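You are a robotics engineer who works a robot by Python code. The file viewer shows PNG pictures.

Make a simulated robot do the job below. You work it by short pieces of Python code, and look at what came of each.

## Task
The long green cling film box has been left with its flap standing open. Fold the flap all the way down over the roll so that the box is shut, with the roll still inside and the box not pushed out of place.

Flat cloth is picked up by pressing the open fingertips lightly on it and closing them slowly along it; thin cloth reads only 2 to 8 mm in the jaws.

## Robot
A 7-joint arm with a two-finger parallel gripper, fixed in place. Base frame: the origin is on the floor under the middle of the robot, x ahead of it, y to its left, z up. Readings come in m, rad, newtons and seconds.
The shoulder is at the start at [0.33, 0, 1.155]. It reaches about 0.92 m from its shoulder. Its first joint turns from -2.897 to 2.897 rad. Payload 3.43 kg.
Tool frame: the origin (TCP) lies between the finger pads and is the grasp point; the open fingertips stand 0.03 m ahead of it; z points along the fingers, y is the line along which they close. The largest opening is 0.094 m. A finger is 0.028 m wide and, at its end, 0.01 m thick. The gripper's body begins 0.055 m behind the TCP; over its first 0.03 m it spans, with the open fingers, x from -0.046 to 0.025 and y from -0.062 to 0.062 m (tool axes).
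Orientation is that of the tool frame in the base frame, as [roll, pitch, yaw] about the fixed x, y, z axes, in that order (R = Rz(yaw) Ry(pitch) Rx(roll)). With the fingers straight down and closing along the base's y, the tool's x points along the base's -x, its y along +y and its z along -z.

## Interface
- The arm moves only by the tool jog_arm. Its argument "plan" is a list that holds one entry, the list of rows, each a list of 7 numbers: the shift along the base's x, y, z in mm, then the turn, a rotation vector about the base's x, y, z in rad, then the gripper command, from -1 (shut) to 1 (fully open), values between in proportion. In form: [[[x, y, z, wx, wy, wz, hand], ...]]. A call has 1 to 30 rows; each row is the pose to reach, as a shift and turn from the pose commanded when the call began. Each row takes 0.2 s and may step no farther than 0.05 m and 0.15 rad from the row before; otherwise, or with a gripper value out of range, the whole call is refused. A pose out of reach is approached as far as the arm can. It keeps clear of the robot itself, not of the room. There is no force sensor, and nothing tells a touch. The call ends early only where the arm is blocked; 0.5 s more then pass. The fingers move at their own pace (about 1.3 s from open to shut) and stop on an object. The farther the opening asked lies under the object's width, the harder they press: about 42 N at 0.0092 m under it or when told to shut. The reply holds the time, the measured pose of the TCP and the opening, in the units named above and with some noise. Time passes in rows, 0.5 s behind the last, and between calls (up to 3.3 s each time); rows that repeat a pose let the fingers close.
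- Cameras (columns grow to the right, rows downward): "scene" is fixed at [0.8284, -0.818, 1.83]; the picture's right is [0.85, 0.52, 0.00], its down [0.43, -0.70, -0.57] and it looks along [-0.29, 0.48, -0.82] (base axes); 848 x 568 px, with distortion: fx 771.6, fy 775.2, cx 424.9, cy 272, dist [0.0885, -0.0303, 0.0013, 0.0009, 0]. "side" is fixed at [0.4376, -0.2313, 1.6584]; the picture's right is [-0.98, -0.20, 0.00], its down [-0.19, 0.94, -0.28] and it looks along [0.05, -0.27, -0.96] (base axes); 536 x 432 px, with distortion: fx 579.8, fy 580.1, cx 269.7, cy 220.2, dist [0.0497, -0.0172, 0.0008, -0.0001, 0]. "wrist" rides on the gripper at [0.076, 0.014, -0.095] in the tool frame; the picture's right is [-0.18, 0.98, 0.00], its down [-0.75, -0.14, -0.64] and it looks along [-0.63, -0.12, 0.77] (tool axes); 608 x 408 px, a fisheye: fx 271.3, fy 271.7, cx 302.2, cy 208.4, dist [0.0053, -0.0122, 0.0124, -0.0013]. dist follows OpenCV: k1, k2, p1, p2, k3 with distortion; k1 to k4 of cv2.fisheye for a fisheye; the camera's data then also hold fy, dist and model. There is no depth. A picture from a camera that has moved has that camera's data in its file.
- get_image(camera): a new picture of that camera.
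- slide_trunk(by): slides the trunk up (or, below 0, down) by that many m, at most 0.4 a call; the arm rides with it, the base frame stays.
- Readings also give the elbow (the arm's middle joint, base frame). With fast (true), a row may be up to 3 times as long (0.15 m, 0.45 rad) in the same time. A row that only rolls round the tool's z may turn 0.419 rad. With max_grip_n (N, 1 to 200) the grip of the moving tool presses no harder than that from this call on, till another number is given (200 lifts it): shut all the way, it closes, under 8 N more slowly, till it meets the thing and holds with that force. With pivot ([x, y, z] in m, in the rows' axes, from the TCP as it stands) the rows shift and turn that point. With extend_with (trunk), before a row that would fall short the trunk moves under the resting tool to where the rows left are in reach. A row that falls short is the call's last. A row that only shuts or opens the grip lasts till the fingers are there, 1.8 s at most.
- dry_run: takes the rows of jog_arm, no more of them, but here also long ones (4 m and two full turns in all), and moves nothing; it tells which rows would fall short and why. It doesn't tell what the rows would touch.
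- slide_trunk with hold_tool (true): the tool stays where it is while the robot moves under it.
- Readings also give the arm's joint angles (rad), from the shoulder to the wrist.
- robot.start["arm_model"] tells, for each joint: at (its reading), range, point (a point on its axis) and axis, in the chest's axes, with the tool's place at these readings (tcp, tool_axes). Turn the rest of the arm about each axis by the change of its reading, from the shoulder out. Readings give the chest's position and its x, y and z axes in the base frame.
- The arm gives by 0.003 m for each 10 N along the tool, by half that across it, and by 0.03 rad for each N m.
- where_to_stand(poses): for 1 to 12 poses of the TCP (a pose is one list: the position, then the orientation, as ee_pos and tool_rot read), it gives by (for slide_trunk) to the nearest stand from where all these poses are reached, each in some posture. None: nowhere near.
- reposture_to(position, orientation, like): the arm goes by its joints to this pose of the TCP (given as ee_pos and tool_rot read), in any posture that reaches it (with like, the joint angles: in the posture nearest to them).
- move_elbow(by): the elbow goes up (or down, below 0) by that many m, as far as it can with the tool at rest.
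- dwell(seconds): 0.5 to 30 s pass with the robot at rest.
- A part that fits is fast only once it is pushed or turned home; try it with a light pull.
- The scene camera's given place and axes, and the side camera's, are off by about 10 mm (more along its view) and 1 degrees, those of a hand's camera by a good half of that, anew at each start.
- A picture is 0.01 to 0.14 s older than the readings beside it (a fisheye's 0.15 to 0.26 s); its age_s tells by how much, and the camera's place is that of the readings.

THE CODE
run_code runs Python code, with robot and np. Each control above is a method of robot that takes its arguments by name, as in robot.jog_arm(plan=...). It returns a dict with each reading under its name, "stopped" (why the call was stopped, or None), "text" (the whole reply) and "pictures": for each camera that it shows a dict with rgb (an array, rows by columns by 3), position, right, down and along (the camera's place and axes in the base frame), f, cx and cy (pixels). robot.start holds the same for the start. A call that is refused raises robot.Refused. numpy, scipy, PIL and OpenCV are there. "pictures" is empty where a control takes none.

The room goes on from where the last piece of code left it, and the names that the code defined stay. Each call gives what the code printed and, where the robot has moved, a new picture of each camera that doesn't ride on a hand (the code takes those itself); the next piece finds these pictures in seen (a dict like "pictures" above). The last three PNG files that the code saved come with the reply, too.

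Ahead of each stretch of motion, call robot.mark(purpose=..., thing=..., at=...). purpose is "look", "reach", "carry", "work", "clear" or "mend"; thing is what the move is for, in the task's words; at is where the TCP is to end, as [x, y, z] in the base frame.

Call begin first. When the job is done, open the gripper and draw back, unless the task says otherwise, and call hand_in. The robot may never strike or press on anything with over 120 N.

Request:
begin()

```text
The code runs in /workdir/runs/start0.
clock: 0.0
ee_pos: [0.5408, -0.0778, 1.061]
tool_rot: [-3.141, 0.001, -3.141]
gripper_width: 0.0939
joint angles: [-0.654, 1.424, 1.065, 2.452, -1.88, -2.002, -1.829]
elbow: [0.6436, 0.1986, 1.1207]
trunk travel left (down, up): [-0.35, 0.26]
chest position: [0.33, 0.0011, 1.1549]
chest axes: [[1.0, 0.0, -0.0002], [0.0, 1.0, -0.0001], [0.0002, 0.0001, 1.0]]
at 0 s; pictures: scene, side
```

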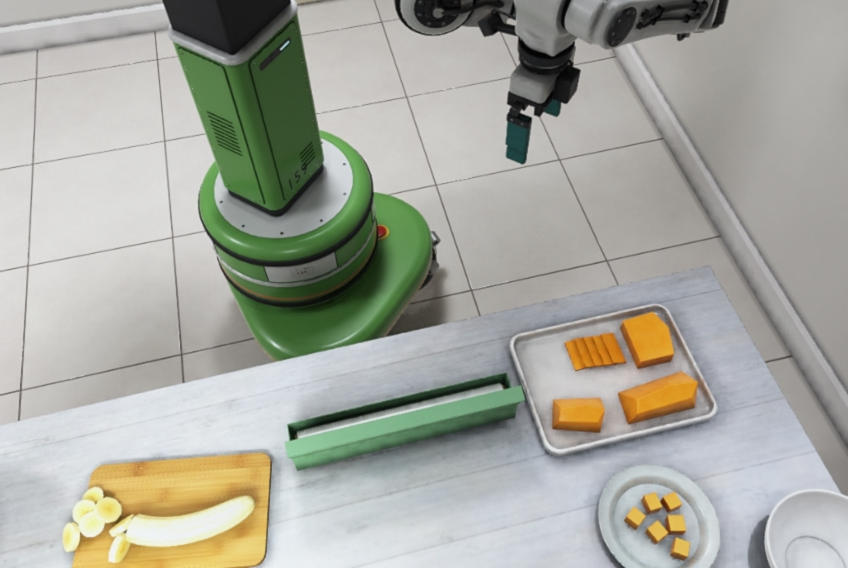

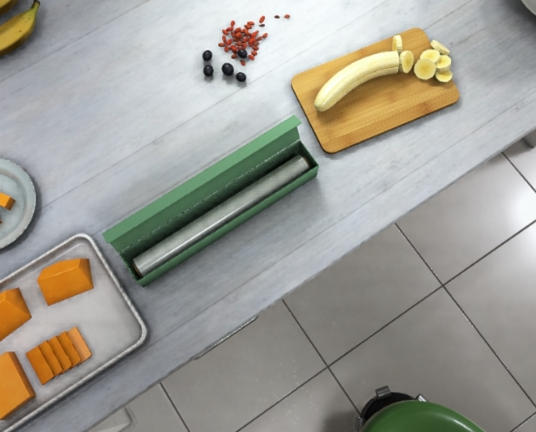

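```python
from PIL import Image
import cv2
print(robot.start.keys())
print(robot.start['arm_model'])
P=robot.start['pictures']
for k,v in P.items():
    print(k,{a:b for a,b in v.items() if a!='rgb'})
im=Image.fromarray(P['scene']['rgb']).crop((260,340,560,500)).resize((1500,800),Image.BICUBIC); im.save('a.png')
im=Image.fromarray(P['side']['rgb']).crop((80,90,350,310)).resize((1350,1100),Image.BICUBIC); im.save('b.png')
w=robot.get_image(camera='wrist')
print({a:b for a,b in w.items() if a!='pictures'})
pw=w['pictures']['wrist']
print({a:b for a,b in pw.items() if a!='rgb'})
Image.fromarray(pw['rgb']).resize((1216,816),Image.BICUBIC).save('c.png')
```

```text
dict_keys(['stopped', 'text', 'clock', 'ee_pos', 'tool_rot', 'gripper_width', 'joint angles', 'elbow', 'trunk travel left (down, up)', 'chest position', 'chest axes', 'pictures', 'arm_model'])
{'at': [-0.6538, 1.42367, 1.065, 2.45271, -1.88042, -2.00172, -1.82911], 'range': [[-2.86234, 2.86234], [-1.15192, 2.16421], [-2.56563, 2.56563], [0.03491, 2.56563], [-2.86234, 2.86234], [-2.00713, 2.00713], [-3.00197, 3.00197]], 'point': [[-0.0002, -0.0001, 0.1003], [-0.0002, -0.0001, 0.0003], [0.0872, 0.0669, -0.016], [0.3132, 0.1987, -0.0361], [0.3245, 0.1017, 0.0183], [0.2101, -0.0783, 0.1118], [0.2101, -0.0783, 0.0418]], 'axis': [[0.0002, 0.0001, -1.0], [0.6082, -0.7938, 0.0001], [0.7853, 0.6016, -0.1464], [0.193, -0.4625, -0.8654], [-0.2322, -0.8784, 0.4177], [-0.9668, 0.2555, -0.0001], [0.0001, 0.0, -1.0]], 'slides': [False, False, False, False, False, False, False], 'tcp': [0.2101, -0.0783, -0.0932], 'tool_axes': [[-1.0, 0.0, -0.0001], [0.0, 1.0, 0.0], [0.0001, 0.0, -1.0]]}
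scene {'position': array([ 0.8284, -0.818 ,  1.83  ]), 'right': array([0.8544, 0.5197, 0.    ]), 'down': array([ 0.4285, -0.7045, -0.5657]), 'along': array([-0.294 ,  0.4833, -0.8246]), 'f': 771.6, 'cx': 424.9, 'cy': 272.0, 'fy': 775.2, 'dist': array([ 0.0885, -0.0303,  0.0013,  0.0009,  0.    ]), 'model': 'radial', 'age_s': 0.047}
wrist {'position': array([ 0.4663, -0.0647,  1.1561]), 'right': array([ 0.1846,  0.9828, -0.0014]), 'down': array([ 0.7542, -0.1407,  0.6414]), 'along': array([ 0.6302, -0.1195, -0.7672]), 'f': 271.3, 'cx': 302.2, 'cy': 208.4, 'fy': 271.7, 'dist': array([ 0.0053, -0.0122,  0.0124, -0.0013]), 'model': 'fisheye', 'age_s': 0.249}
side {'position': array([ 0.4376, -0.2313,  1.6584]), 'right': array([-0.9807, -0.1955,  0.    ]), 'down': array([-0.1877,  0.9417, -0.2793]), 'along': array([ 0.0546, -0.2739, -0.9602]), 'f': 579.8, 'cx': 269.7, 'cy': 220.2, 'fy': 580.1, 'dist': array([ 0.0497, -0.0172,  0.0008, -0.0001,  0.    ]), 'model': 'radial', 'age_s': 0.033}
{'stopped': None, 'text': 'taken', 'taken': ''}
{'position': array([ 0.4663, -0.0647,  1.1561]), 'right': array([ 0.1846,  0.9828, -0.0014]), 'down': array([ 0.7542, -0.1407,  0.6414]), 'along': array([ 0.6302, -0.1195, -0.7672]), 'f': 271.3, 'cx': 302.2, 'cy': 208.4, 'fy': 271.7, 'dist': array([ 0.0053, -0.0122,  0.0124, -0.0013]), 'model': 'fisheye', 'age_s': 0.249}
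at 0 s; pictures: a.png, b.png, c.png
```

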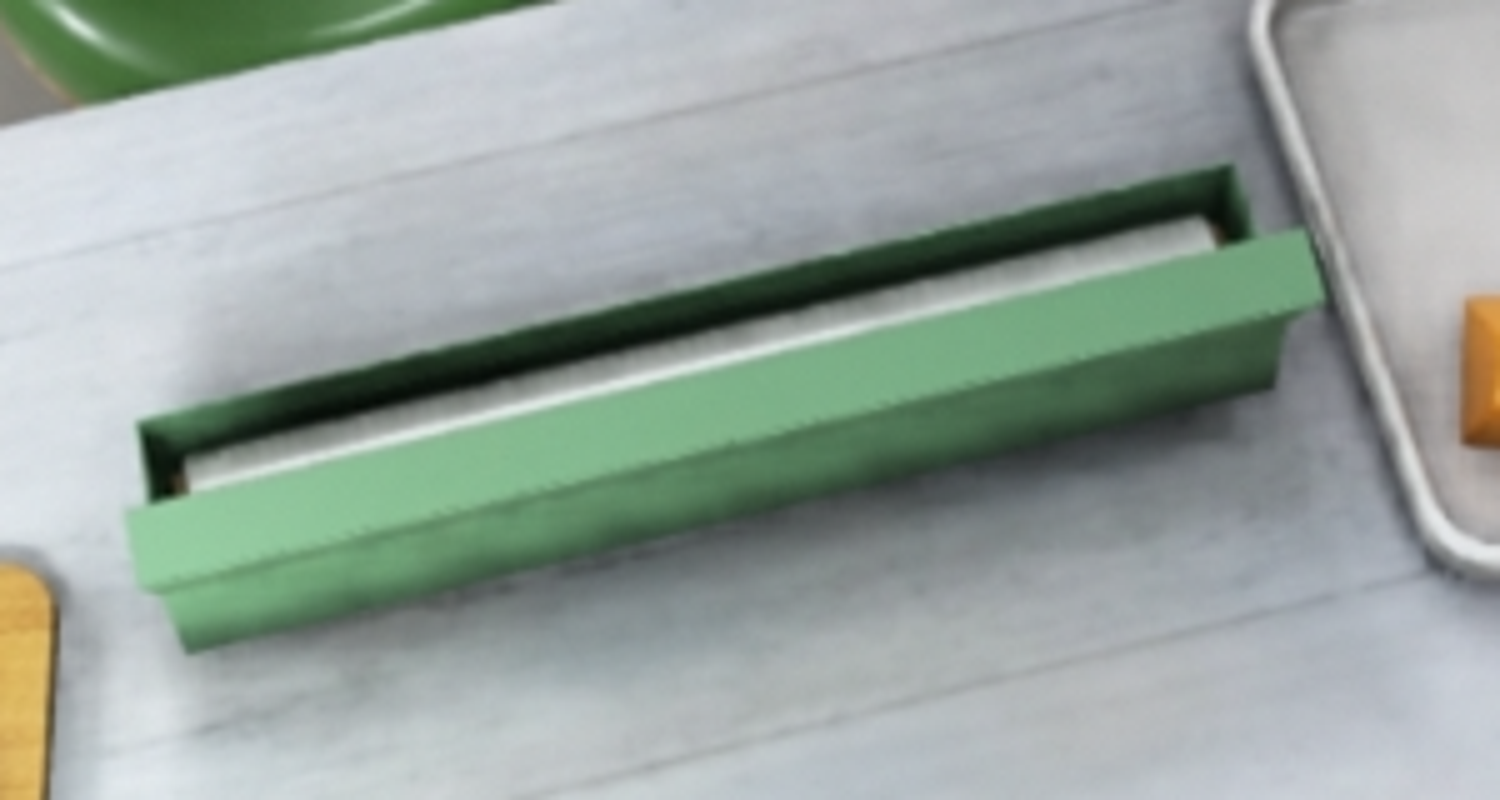

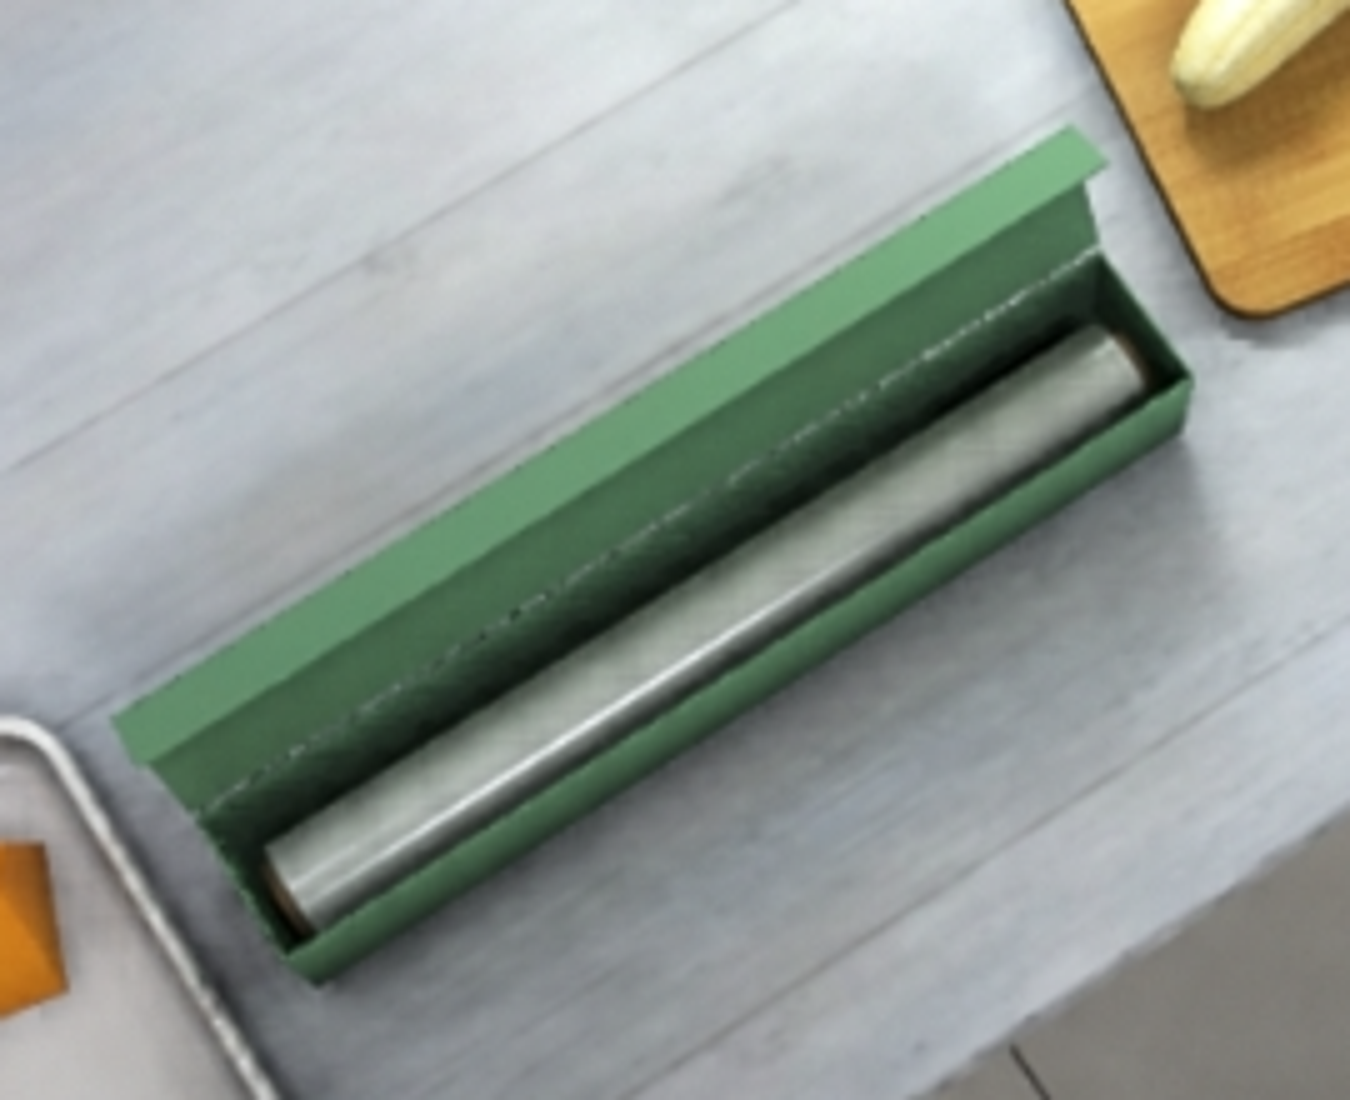

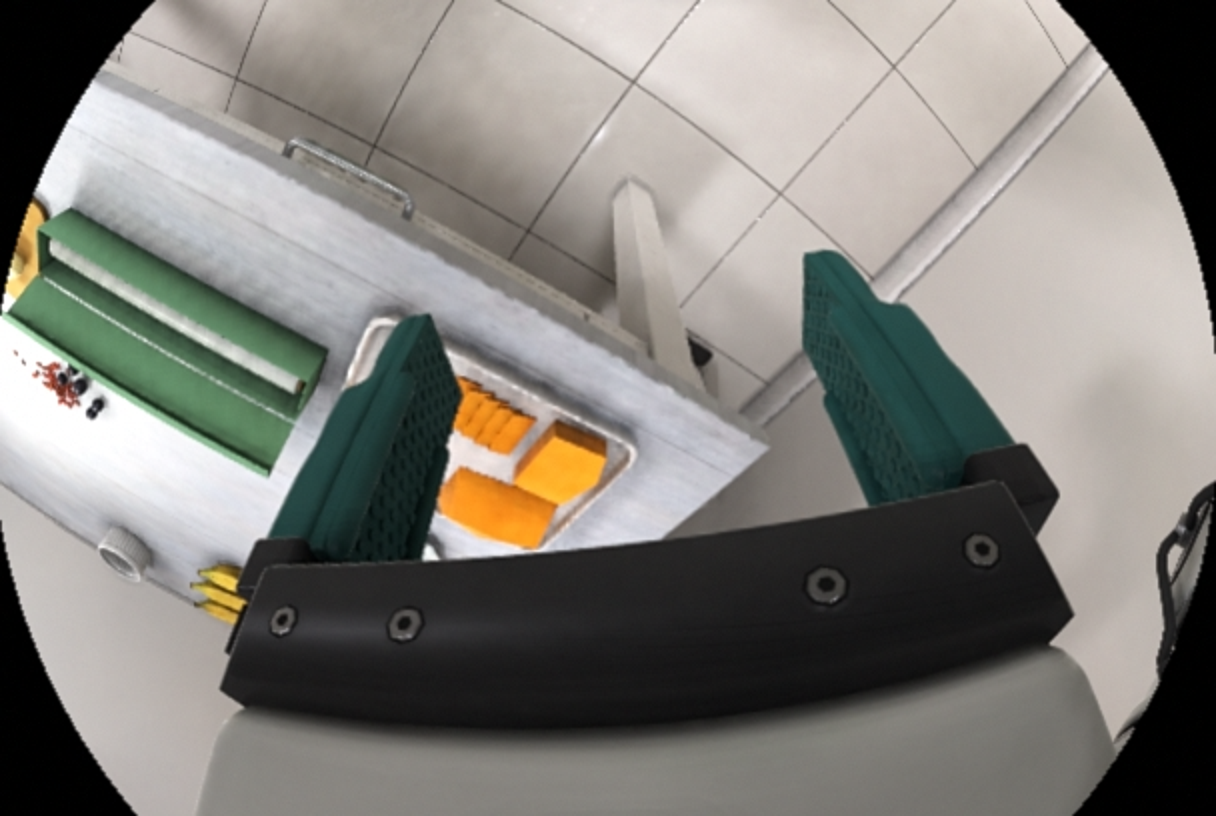

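```python
def ray(c,uv):
    K=np.array([[c['f'],0,c['cx']],[0,c.get('fy',c['f']),c['cy']],[0,0,1]])
    p=np.array(uv,float).reshape(1,1,2)
    if c['model']=='fisheye':
        n=cv2.fisheye.undistortPoints(p,K,np.array(c['dist']))[0,0]
    else:
        n=cv2.undistortPoints(p,K,np.array(c['dist']))[0,0]
    d=n[0]*c['right']+n[1]*c['down']+c['along']
    return c['position'],d/np.linalg.norm(d)
def proj(c,X):
    X=np.atleast_2d(X)-c['position']
    Y=np.stack([X@c['right'],X@c['down'],X@c['along']],1)
    K=np.array([[c['f'],0,c['cx']],[0,c.get('fy',c['f']),c['cy']],[0,0,1]])
    if c['model']=='fisheye':
        r=np.hypot(Y[:,0],Y[:,1]);th=np.arctan2(r,Y[:,2]);k=c['dist']
        td=th*(1+k[0]*th**2+k[1]*th**4+k[2]*th**6+k[3]*th**8)
        return np.stack([c['f']*td*Y[:,0]/r+c['cx'],c['fy']*td*Y[:,1]/r+c['cy']],1)
    return cv2.projectPoints(Y,np.zeros(3),np.zeros(3),K,np.array(c['dist']))[0][:,0]
def tri(rs):
    A=np.zeros((3,3));b=np.zeros(3)
    for o,d in rs:
        M=np.eye(3)-np.outer(d,d);A+=M;b+=M@o
    X=np.linalg.solve(A,b)
    return X,[np.linalg.norm(np.cross(X-o,d)) for o,d in rs]
sc=lambda u,v:((u+.5)/5-.5+260,(v+.5)/5-.5+340)
sd=lambda u,v:((u+.5)/5-.5+80,(v+.5)/5-.5+90)
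pts={'ftB':((138,422),(1193,378)),'ftT':((1233,165),(297,960)),'lipB':((126,510),(1110,163)),'lipT':((1305,230),(140,768)),'foldB':((143,592),(1070,125)),'foldT':((1325,300),(111,716))}
for k,(a,b) in pts.items():
    X,e=tri([ray(P['scene'],sc(*a)),ray(P['side'],sd(*b))])
    print(k,X.round(4),np.round(e,4),proj(pw,X).round(1))
Image.fromarray(pw['rgb']).crop((0,80,200,260)).resize((1400,1260),Image.BICUBIC).save('c.png')
```

```text
ftB [ 0.438  -0.5554  0.847 ] [0.0102 0.0102] [[ 22.6 121.9]]
ftT [ 0.6566 -0.3334  0.8433] [0.0103 0.0103] [[159.  196.3]]
lipB [ 0.4727 -0.5914  0.9055] [0.0099 0.0099] [[  2.3 160.8]]
lipT [ 0.6935 -0.3688  0.9033] [0.0079 0.0079] [[139.5 241.4]]
foldB [ 0.4865 -0.6045  0.8979] [0.01 0.01] [[  6.4 166.5]]
foldT [ 0.7065 -0.382   0.8993] [0.008 0.008] [[138.9 245.8]]
at 0 s; pictures: c.png
```

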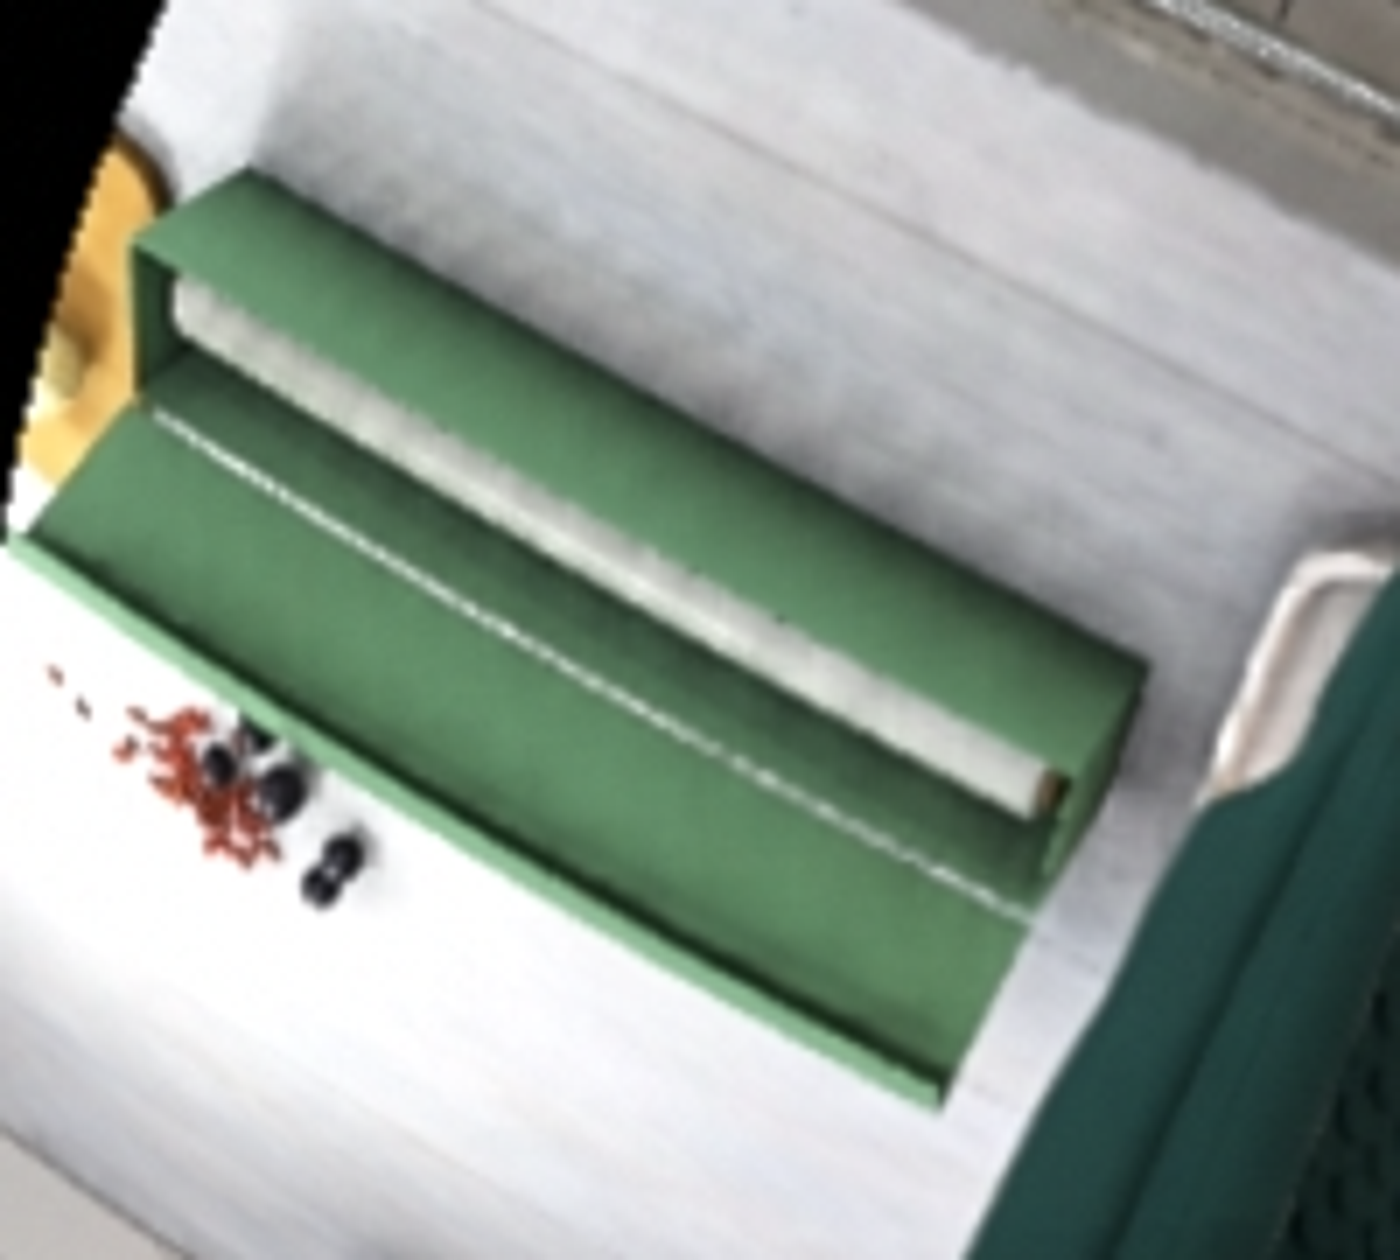

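```python
def crop(c,box,s,name,marks=None):
    im=Image.fromarray(c['rgb']).crop(box).resize(((box[2]-box[0])*s,(box[3]-box[1])*s),Image.BICUBIC)
    if marks is not None:
        a=np.array(im)
        for m in marks:
            q=((np.array(m)-box[:2]+.5)*s-.5)
            cv2.drawMarker(a,(int(round(q[0])),int(round(q[1]))),(255,0,0),cv2.MARKER_CROSS,12,1)
        im=Image.fromarray(a)
    im.save(name)
from scipy.spatial.transform import Rotation as Rot
tcp=np.array(robot.start['ee_pos']);R0=Rot.from_euler('xyz',robot.start['tool_rot']).as_matrix()
tips=np.array([[x,y,0.03] for x in(-.014,.014) for y in(-.057,-.047,.047,.057)])
crop(P['scene'],(480,60,600,180),9,'a.png',proj(P['scene'],tcp+tips@R0.T))
crop(P['scene'],(500,290,730,470),6,'b.png')
crop(P['side'],(0,220,170,432),6,'c.png')
```

```text
at 0 s; pictures: a.png, b.png, c.png
```

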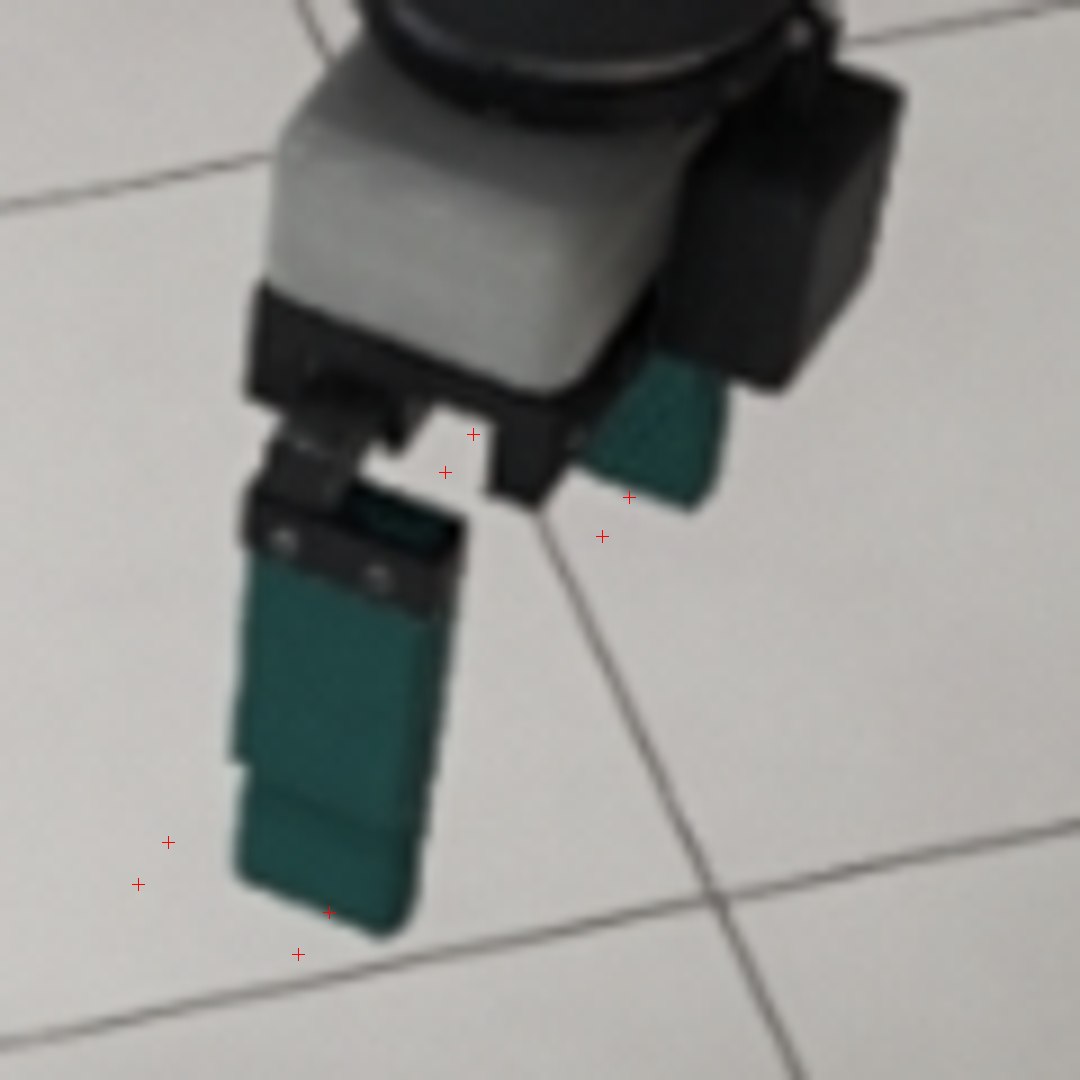

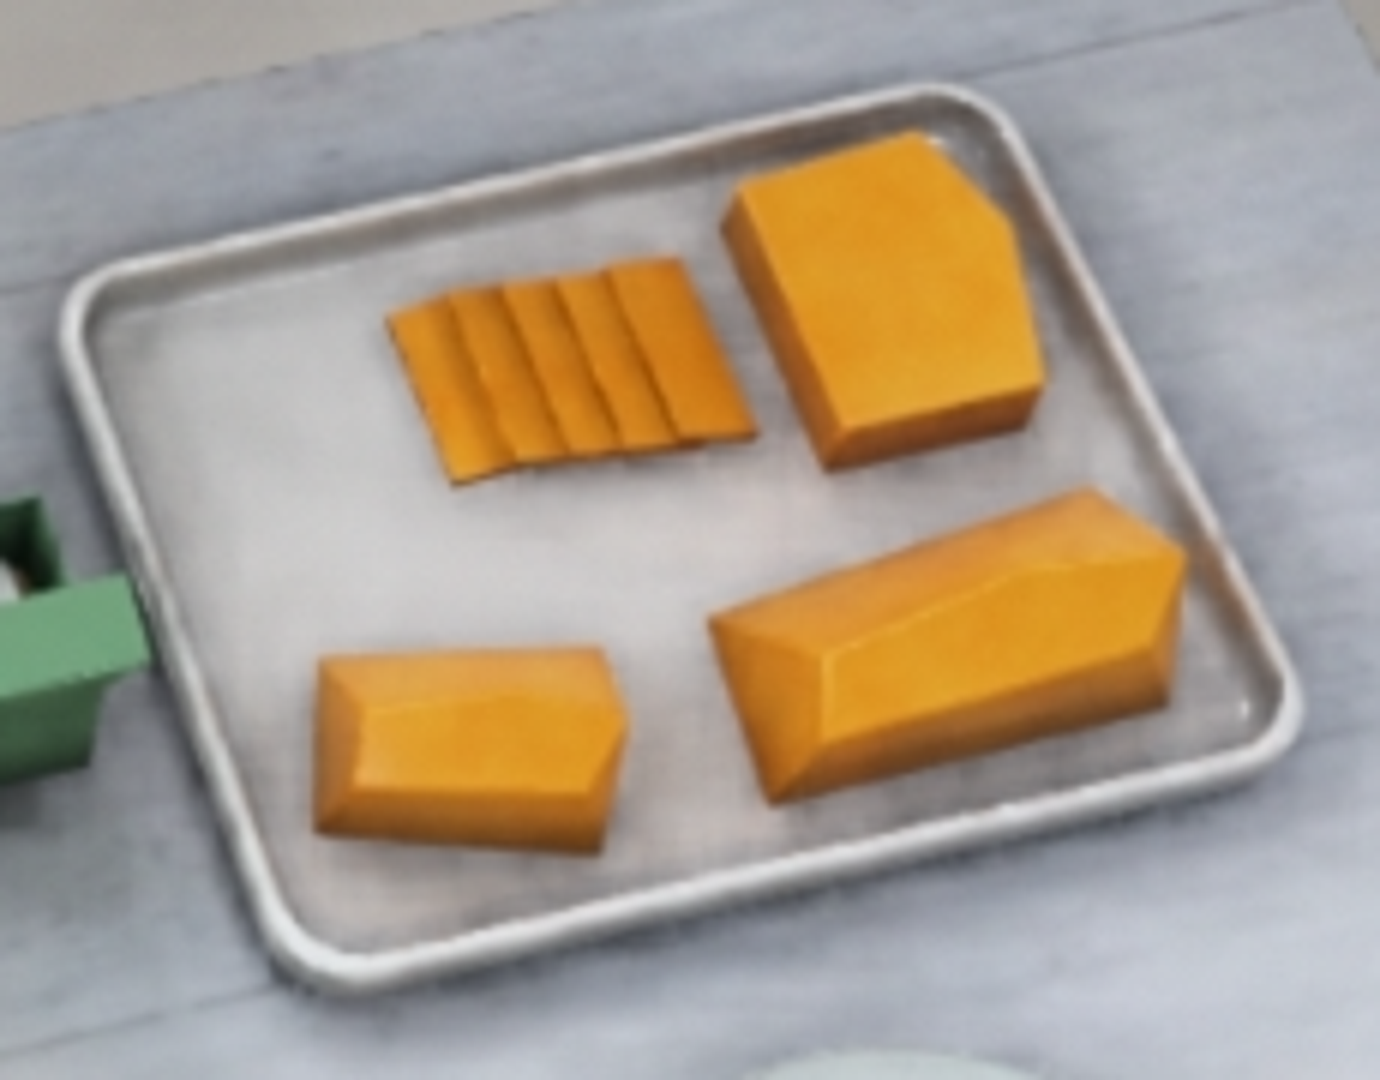

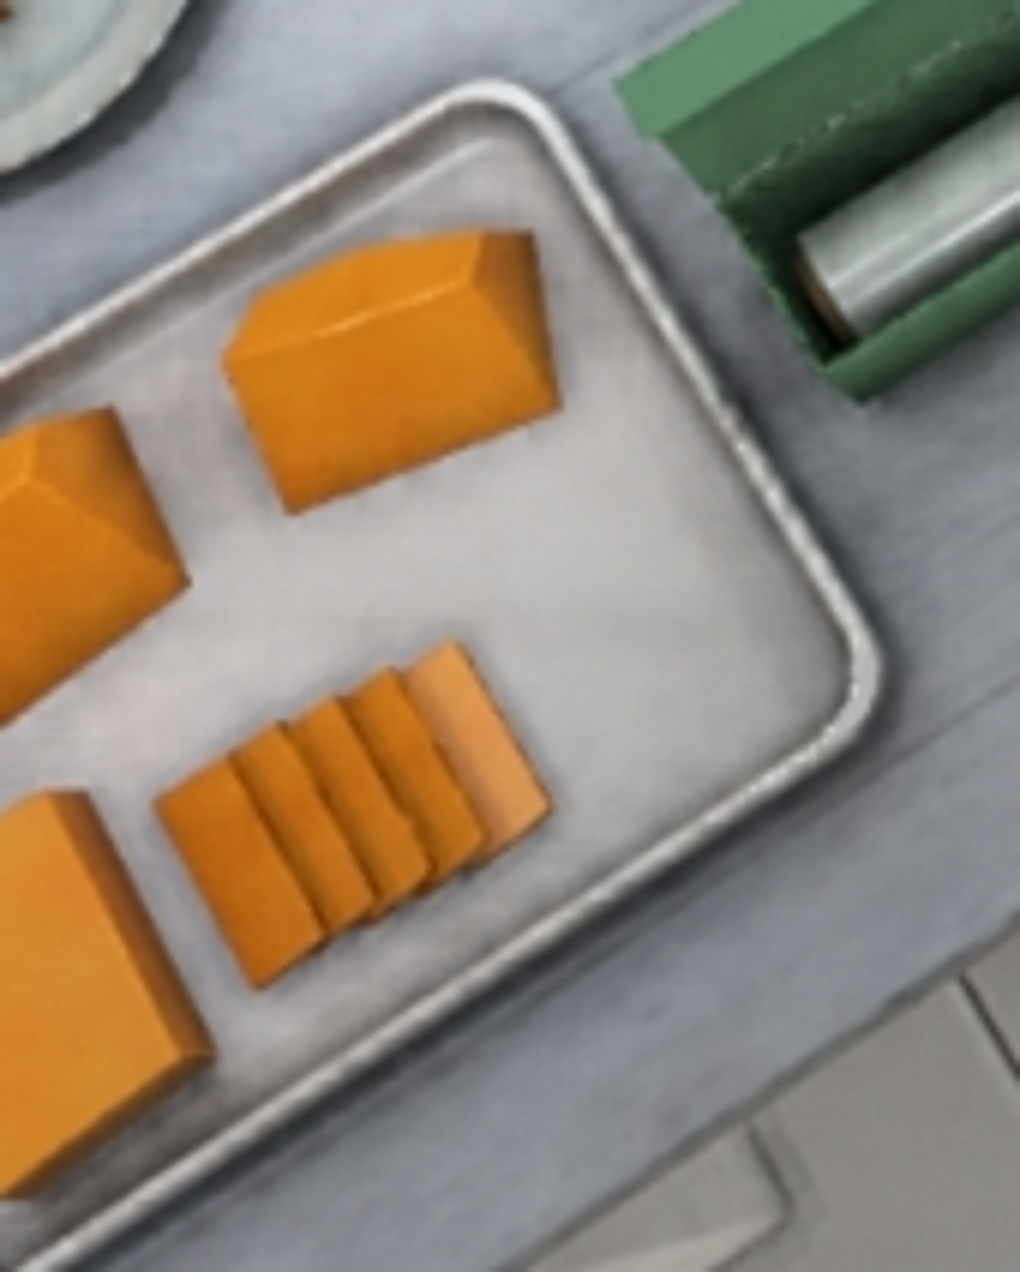

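```python
crop(pw,(160,110,460,300),5,'a.png',proj(pw,tcp+tips@R0.T))
```

```text
at 0 s; pictures: a.png
```

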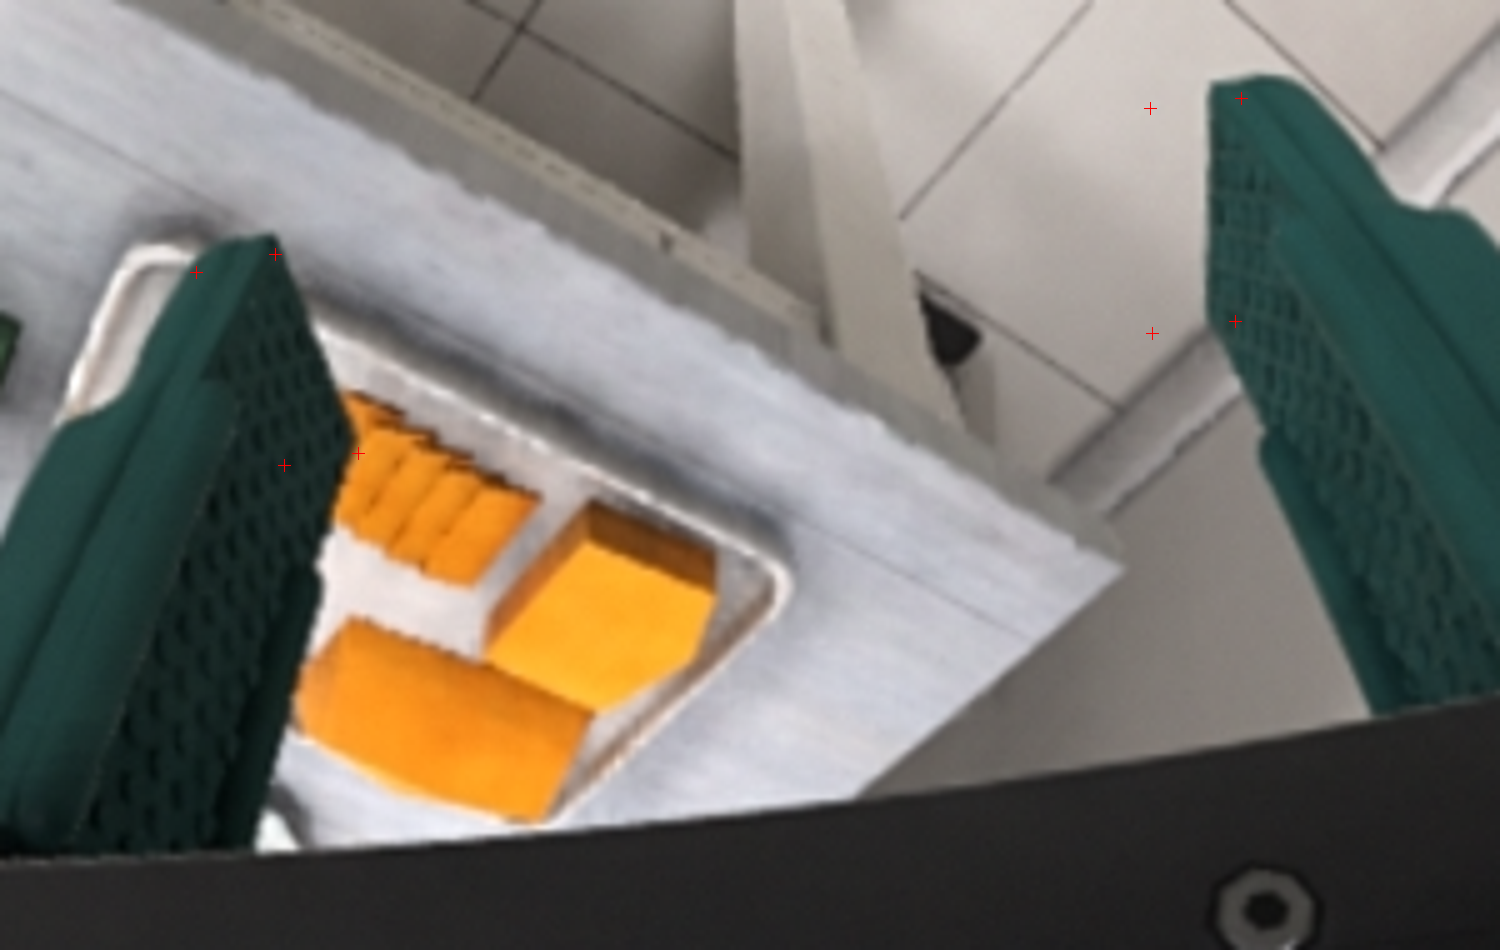

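```python
from scipy.optimize import least_squares
def cp(box,s): return lambda u,v:((u+.5)/s-.5+box[0],(v+.5)/s-.5+box[1])
wr=cp((0,80),7); s2=cp((500,290),6); d2=cp((0,220),6); w2=cp((160,110),5); s3=cp((480,60),9)
def adj(c,p):
    # p: shift (cam axes), rotation (cam axes)
    M=np.stack([c['right'],c['down'],c['along']],1)
    M2=M@Rot.from_rotvec(p[3:6]).as_matrix()
    d=dict(c);d['position']=c['position']+M@p[:3];d['right'],d['down'],d['along']=M2.T
    return d
def boxpts(b,ang=None):
    cx,cy,z0,yaw,L,W,H,F,lip,a,la=b[:11]
    if ang is not None:a=ang
    u=np.array([np.cos(yaw),np.sin(yaw),0]);n=np.array([-u[1],u[0],0]);z=np.array([0,0,1.])
    h=np.array([cx,cy,z0+H]) # hinge centre
    o={}
    for e,s in(('B',-1),('T',1)):
        q=h+s*L/2*u
        o['h'+e]=q;o['bb'+e]=q-H*z;o['ft'+e]=q+W*n;o['fb'+e]=q+W*n-H*z
        f=q+F*(np.cos(a)*n+np.sin(a)*z);o['fold'+e]=f
        o['lip'+e]=f+lip*(np.cos(a-la)*n+np.sin(a-la)*z)
    return o
cams={'scene':('scene',P['scene']),'side':('side',P['side']),'w0':('wrist',pw)}
obs=[]
for k,(a,b) in pts.items(): obs+= [('scene',k,sc(*a),.5),('side',k,sd(*b),.5)]
obs+=[('scene','bbB',sc(188,654),.5),('scene','bbT',sc(1274,388),.5),('side','fbB',sd(1183,432),.6),('side','fbT',sd(318,988),.6),('side','hB',sd(1098,248),.6),('side','hT',sd(197,815),.6)]
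for k,v in dict(fbB=(250,167),ftB=(132,245),hB=(140,403),fbT=(1150,663),ftT=(1075,765),hT=(1033,920),lipT=(941,1083),foldT=(941,1112)).items(): obs.append(('w0',k,wr(*v),.6))
obs.append(('w0','foldB',wr(8,548),1.5))
free={'p1':[('scene',s2(318,660)),('side',d2(562,408))],'p2':[('scene',s2(314,832)),('side',d2(533,231))],'p3':[('scene',s2(603,647)),('side',d2(291,516))],
'p4':[('scene',s2(708,622)),('side',d2(191,582)),('w0',w2(352,617))],'p5':[('scene',s2(772,804)),('side',d2(112,406))],
'p6':[('scene',s2(757,436)),('side',d2(154,803)),('w0',w2(473,588))],'p7':[('scene',s2(680,257)),('side',d2(258,991)),('w0',w2(541,496))],
'p8':[('scene',s2(387,318)),('side',d2(552,808))],'p9':[('scene',s2(453,486)),('side',d2(455,639))],
'p10':[('scene',s2(720,228)),('side',d2(215,1056)),('w0',w2(590,503))],
'corner':[('scene',(709.5,266)),('w0',w2(1124,569))]}
fk=list(free)
for k,v in free.items():
    for c,uv in v: obs.append((c,k,uv,.6))
# known tool points
known=[('scene',tcp+R0@np.array([.014,-.057,.03]),s3(230,878),1.5),('scene',tcp+R0@np.array([-.014,-.057,.03]),s3(395,948),1.5),('scene',tcp+R0@np.array([-.014,.047,.03]),s3(698,518),1.5),
('w0',tcp+R0@np.array([.014,-.047,.03]),w2(273,233),4),('w0',tcp+R0@np.array([-.014,-.047,.03]),w2(356,440),4),('w0',tcp+R0@np.array([.014,.047,.03]),w2(1211,84),4),('w0',tcp+R0@np.array([-.014,.047,.03]),w2(1207,318),4)]
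b0=np.array([.585,-.485,.79,np.pi/4,.31,.055,.055,.055,.02,1.9,np.pi/2])
def solve(x0=None,verbose=True):
    fk=list(free)
    f0=np.concatenate([tri([ray(cams[c][1],uv) for c,uv in free[k]])[0] for k in fk])
    x0=np.concatenate([np.zeros(18),b0,f0])
    def unpack(x):
        cp_={'scene':x[:6],'side':x[6:12],'wrist':x[12:18]}
        C={k:adj(c,cp_[t]) for k,(t,c) in cams.items()}
        X=boxpts(x[18:29]);X.update({k:x[29+3*i:32+3*i] for i,k in enumerate(fk)})
        return C,X
    def res(x):
        C,X=unpack(x)
        r=[(proj(C[c],X[k])[0]-uv)/s for c,k,uv,s in obs]+[(proj(C[c],Xk)[0]-uv)/s for c,Xk,uv,s in known]
        sg=np.array([.007,.007,.012,.012,.012,.012]);r+=[x[:6]/sg,x[6:12]/sg,x[12:18]/(sg*.6)]
        return np.concatenate(r)
    s=least_squares(res,x0,x_scale=.01,loss='soft_l1',f_scale=1.5)
    cov=np.linalg.inv(s.jac.T@s.jac);sdv=np.sqrt(np.diag(cov))
    if verbose:
        print('cams',s.x[:18].reshape(3,6).round(4));print('box',s.x[18:29].round(4));print('sd',sdv[18:29].round(4))
        r=res(s.x)
        for i,o in enumerate(obs+known):
            e=r[2*i:2*i+2]*o[3]
            if np.abs(e).max()>1:print(o[0],o[1],e.round(1))
    return s.x,unpack(s.x)
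x,(C,X)=solve()
for k in X:print(k,X[k].round(4))
```

```text
cams [[-0.0025  0.0006  0.0009  0.0004 -0.0134  0.0093]
 [ 0.0005  0.0019  0.0097 -0.0011 -0.0009  0.0013]
 [-0.0022  0.0006  0.0074 -0.0052  0.0018 -0.0026]]
box [ 0.5745 -0.4832  0.7986  0.7902  0.312   0.0502  0.0443  0.0547  0.0197
  1.9209  1.6052]
sd [0.0024 0.0036 0.0036 0.0053 0.0029 0.0008 0.0013 0.0011 0.0007 0.0159
 0.0485]
side ftT [-2.1  0.2]
w0 ftT [0.4 1.4]
w0 foldB [1.1 1.5]
w0 [ 0.52685785 -0.12482604  1.03101387] [-0.3 -1.1]
w0 [ 0.52680219 -0.03082608  1.03095817] [-3.8 -1.3]
w0 [ 0.55480217 -0.03080948  1.03098617] [-3.3 -0.8]
hB [ 0.4647 -0.594   0.8429]
bbB [ 0.4647 -0.594   0.7986]
ftB [ 0.429  -0.5587  0.8429]
fbB [ 0.429  -0.5587  0.7986]
foldB [ 0.478  -0.6072  0.8943]
lipB [ 0.4647 -0.594   0.9004]
hT [ 0.6843 -0.3723  0.8429]
bbT [ 0.6843 -0.3723  0.7986]
ftT [ 0.6486 -0.337   0.8429]
fbT [ 0.6486 -0.337   0.7986]
foldT [ 0.6976 -0.3855  0.8943]
lipT [ 0.6843 -0.3723  0.9004]
p1 [ 0.719  -0.3218  0.8034]
p2 [ 0.7374 -0.3625  0.8057]
p3 [ 0.7752 -0.2841  0.8039]
p4 [ 0.7938 -0.2649  0.8037]
p5 [ 0.8246 -0.3014  0.8056]
p6 [ 0.7848 -0.2139  0.8062]
p7 [ 0.7482 -0.1779  0.8064]
p8 [ 0.6937 -0.2302  0.8059]
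p9 [ 0.7274 -0.2637  0.805 ]
p10 [ 0.7539 -0.1628  0.805 ]
corner [0.8293 0.0208 0.7958]
at 0 s; pictures: none, as the robot has not moved
```

```python
b=x[18:29].copy()
def frame(b):
    u=np.array([np.cos(b[3]),np.sin(b[3]),0]);n=np.array([-u[1],u[0],0]);h=np.array([b[0],b[1],b[2]+b[6]]);return h,u,n
h,u,n=frame(b);Z=np.array([0,0,1.])
Rw=np.stack([n,u,-Z],1);print(np.linalg.det(Rw))
cmd_p=tcp.copy();cmd_R=R0.copy()
def rows(ps,Rs,g=1):
    return [[*((p-cmd_p)*1000),*Rot.from_matrix(R@cmd_R.T).as_rotvec(),g] for p,R in zip(ps,Rs)]
A=h+0.05*n+Z*(0.16)
ps=[A,h-0.05*n+Z*.12,h-.05*n+Z*.07,h+Z*.075,h+.035*n+Z*.03]
print(A)
r=robot.dry_run(plan=[rows(ps,[Rw]*5)]);print(r['text'])
for uv in[(690,190),(800,330)]:
    o,d=ray(C['scene'],uv);q=o-d*o[2]/d[2];print(q,q@u)
```

```text
1.0
[ 0.53893536 -0.44797087  1.00287845]
every row is in reach
[6.85211334e-01 9.07379566e-01 2.22044605e-16] 1.126874517043181
[1.10297764 0.58863561 0.        ] 1.1943877876256785
at 0 s; pictures: scene, side
```

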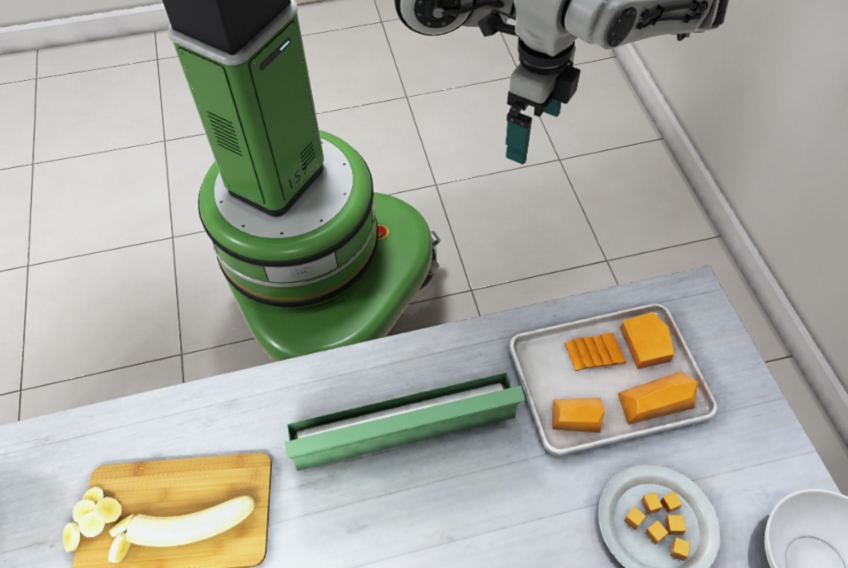

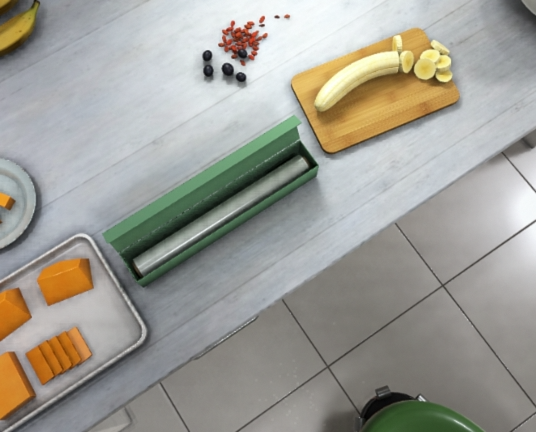

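```python
from scipy.spatial.transform import Slerp
def go(ps,Rs,g=1):
    global cmd_p,cmd_R
    r=robot.jog_arm(plan=[rows(ps,Rs,g)])
    cmd_p=np.array(ps[-1]);cmd_R=Rs[-1]
    print(r['text']);print('cmd',cmd_p.round(4))
    return r
N=12
t=np.arange(1,N+1)/N;s=t*t*(3-2*t)
sl=Slerp([0,1],Rot.from_matrix([cmd_R,Rw]))
A=h+0.05*n+Z*0.15
robot.mark(purpose='reach',thing='flap of the cling film box',at=list(h-0.05*n+Z*.07))
r1=go([cmd_p+(A-cmd_p)*k for k in s],[sl(k).as_matrix() for k in s])
w1=robot.get_image(camera='wrist')['pictures']['wrist']
crop(w1,(0,0,608,408),3,'a.png',proj(adj(w1,x[12:18]),np.array(list(boxpts(b).values()))))
```

```text
clock: 3.0
ee_pos: [0.5378, -0.4486, 0.9925]
tool_rot: [-3.138, 0.001, 2.367]
gripper_width: 0.0939
joint angles: [0.305, 1.607, 1.506, 1.599, -1.609, -1.632, -1.131]
elbow: [0.6722, -0.1495, 1.1764]
joints allow a turn about the tool's z of: [4.014, -1.92]
trunk travel left (down, up): [-0.35, 0.26]
chest position: [0.3303, 0.0001, 1.1594]
chest axes: [[1.0, -0.0001, -0.0002], [0.0001, 1.0, 0.0001], [0.0002, -0.0001, 1.0]]
cmd [ 0.5389 -0.448   0.9929]
at 3 s; pictures: scene, side, a.png
```

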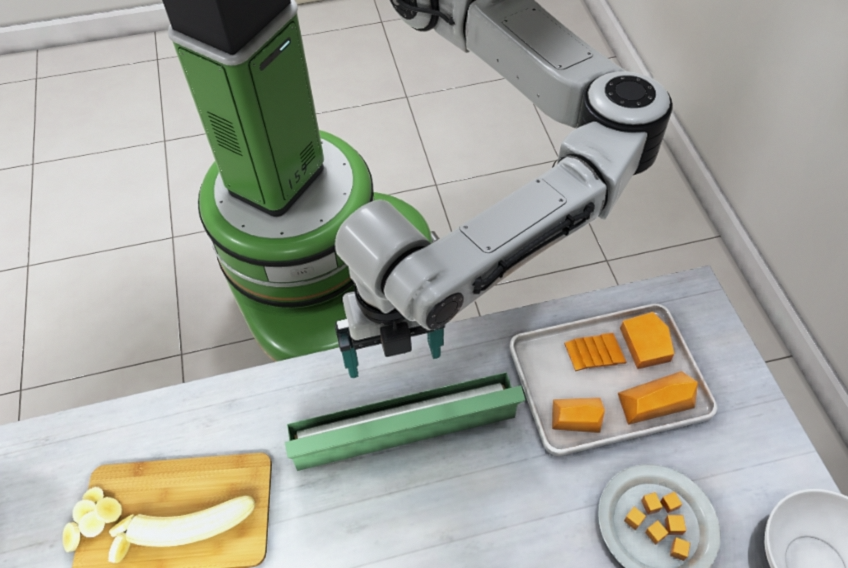

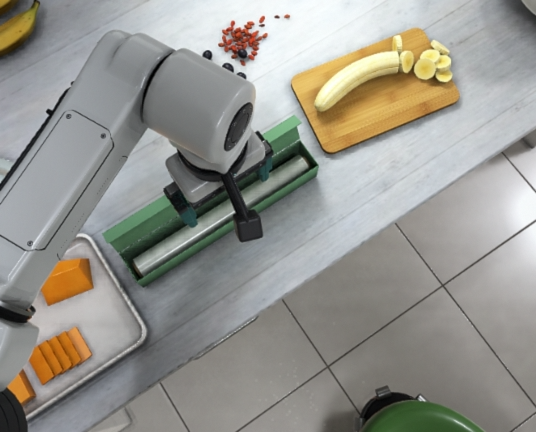

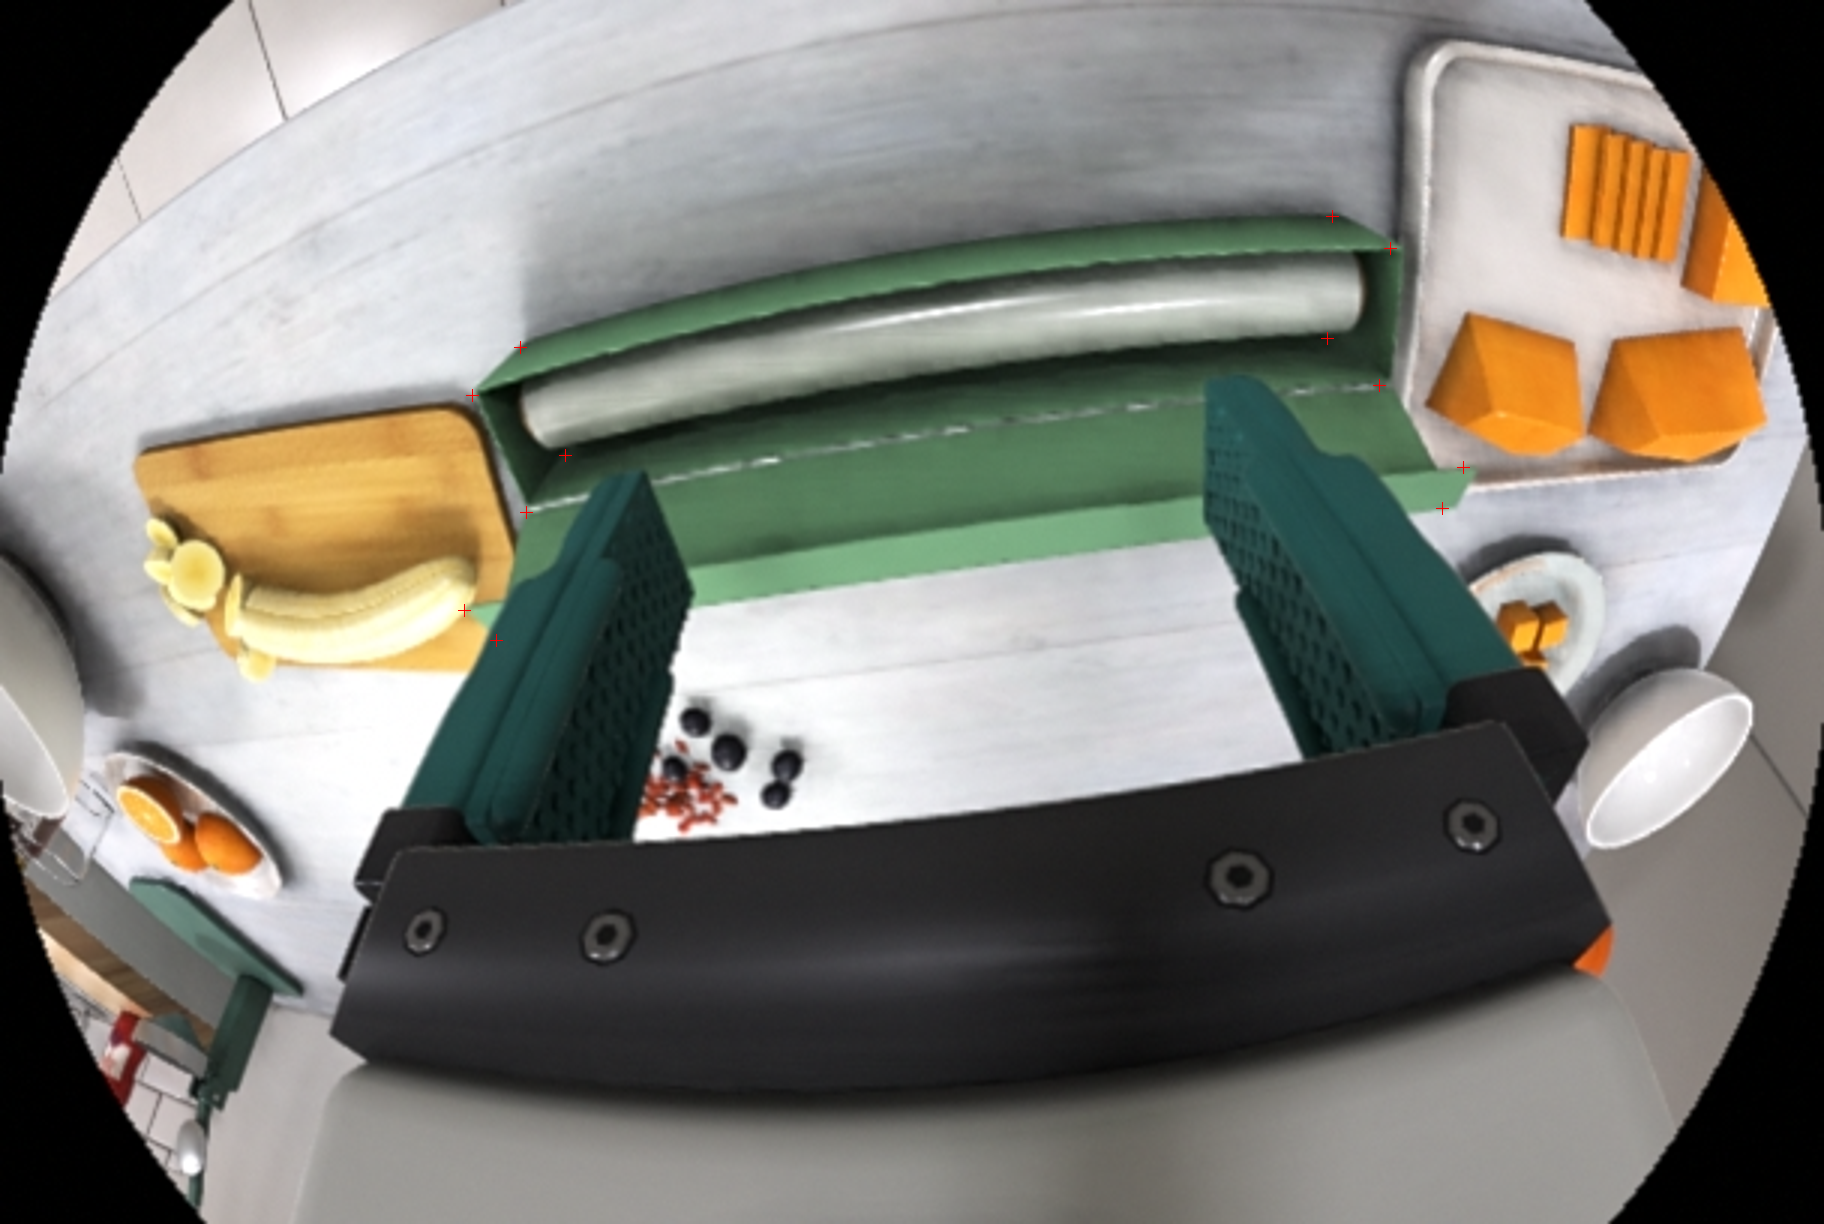

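```python
S1=dict(seen)
def toolpts(r,T): return np.array(r['ee_pos'])+np.atleast_2d(T)@Rot.from_euler('xyz',r['tool_rot']).as_matrix().T
crop(w1,(130,100,230,230),9,'a.png')
crop(w1,(420,30,600,190),8,'b.png')
crop(S1['scene'],(325,310,465,390),10,'c.png',proj(C['scene'],toolpts(r1,tips)))
```

```text
at 3 s; pictures: a.png, b.png, c.png
```

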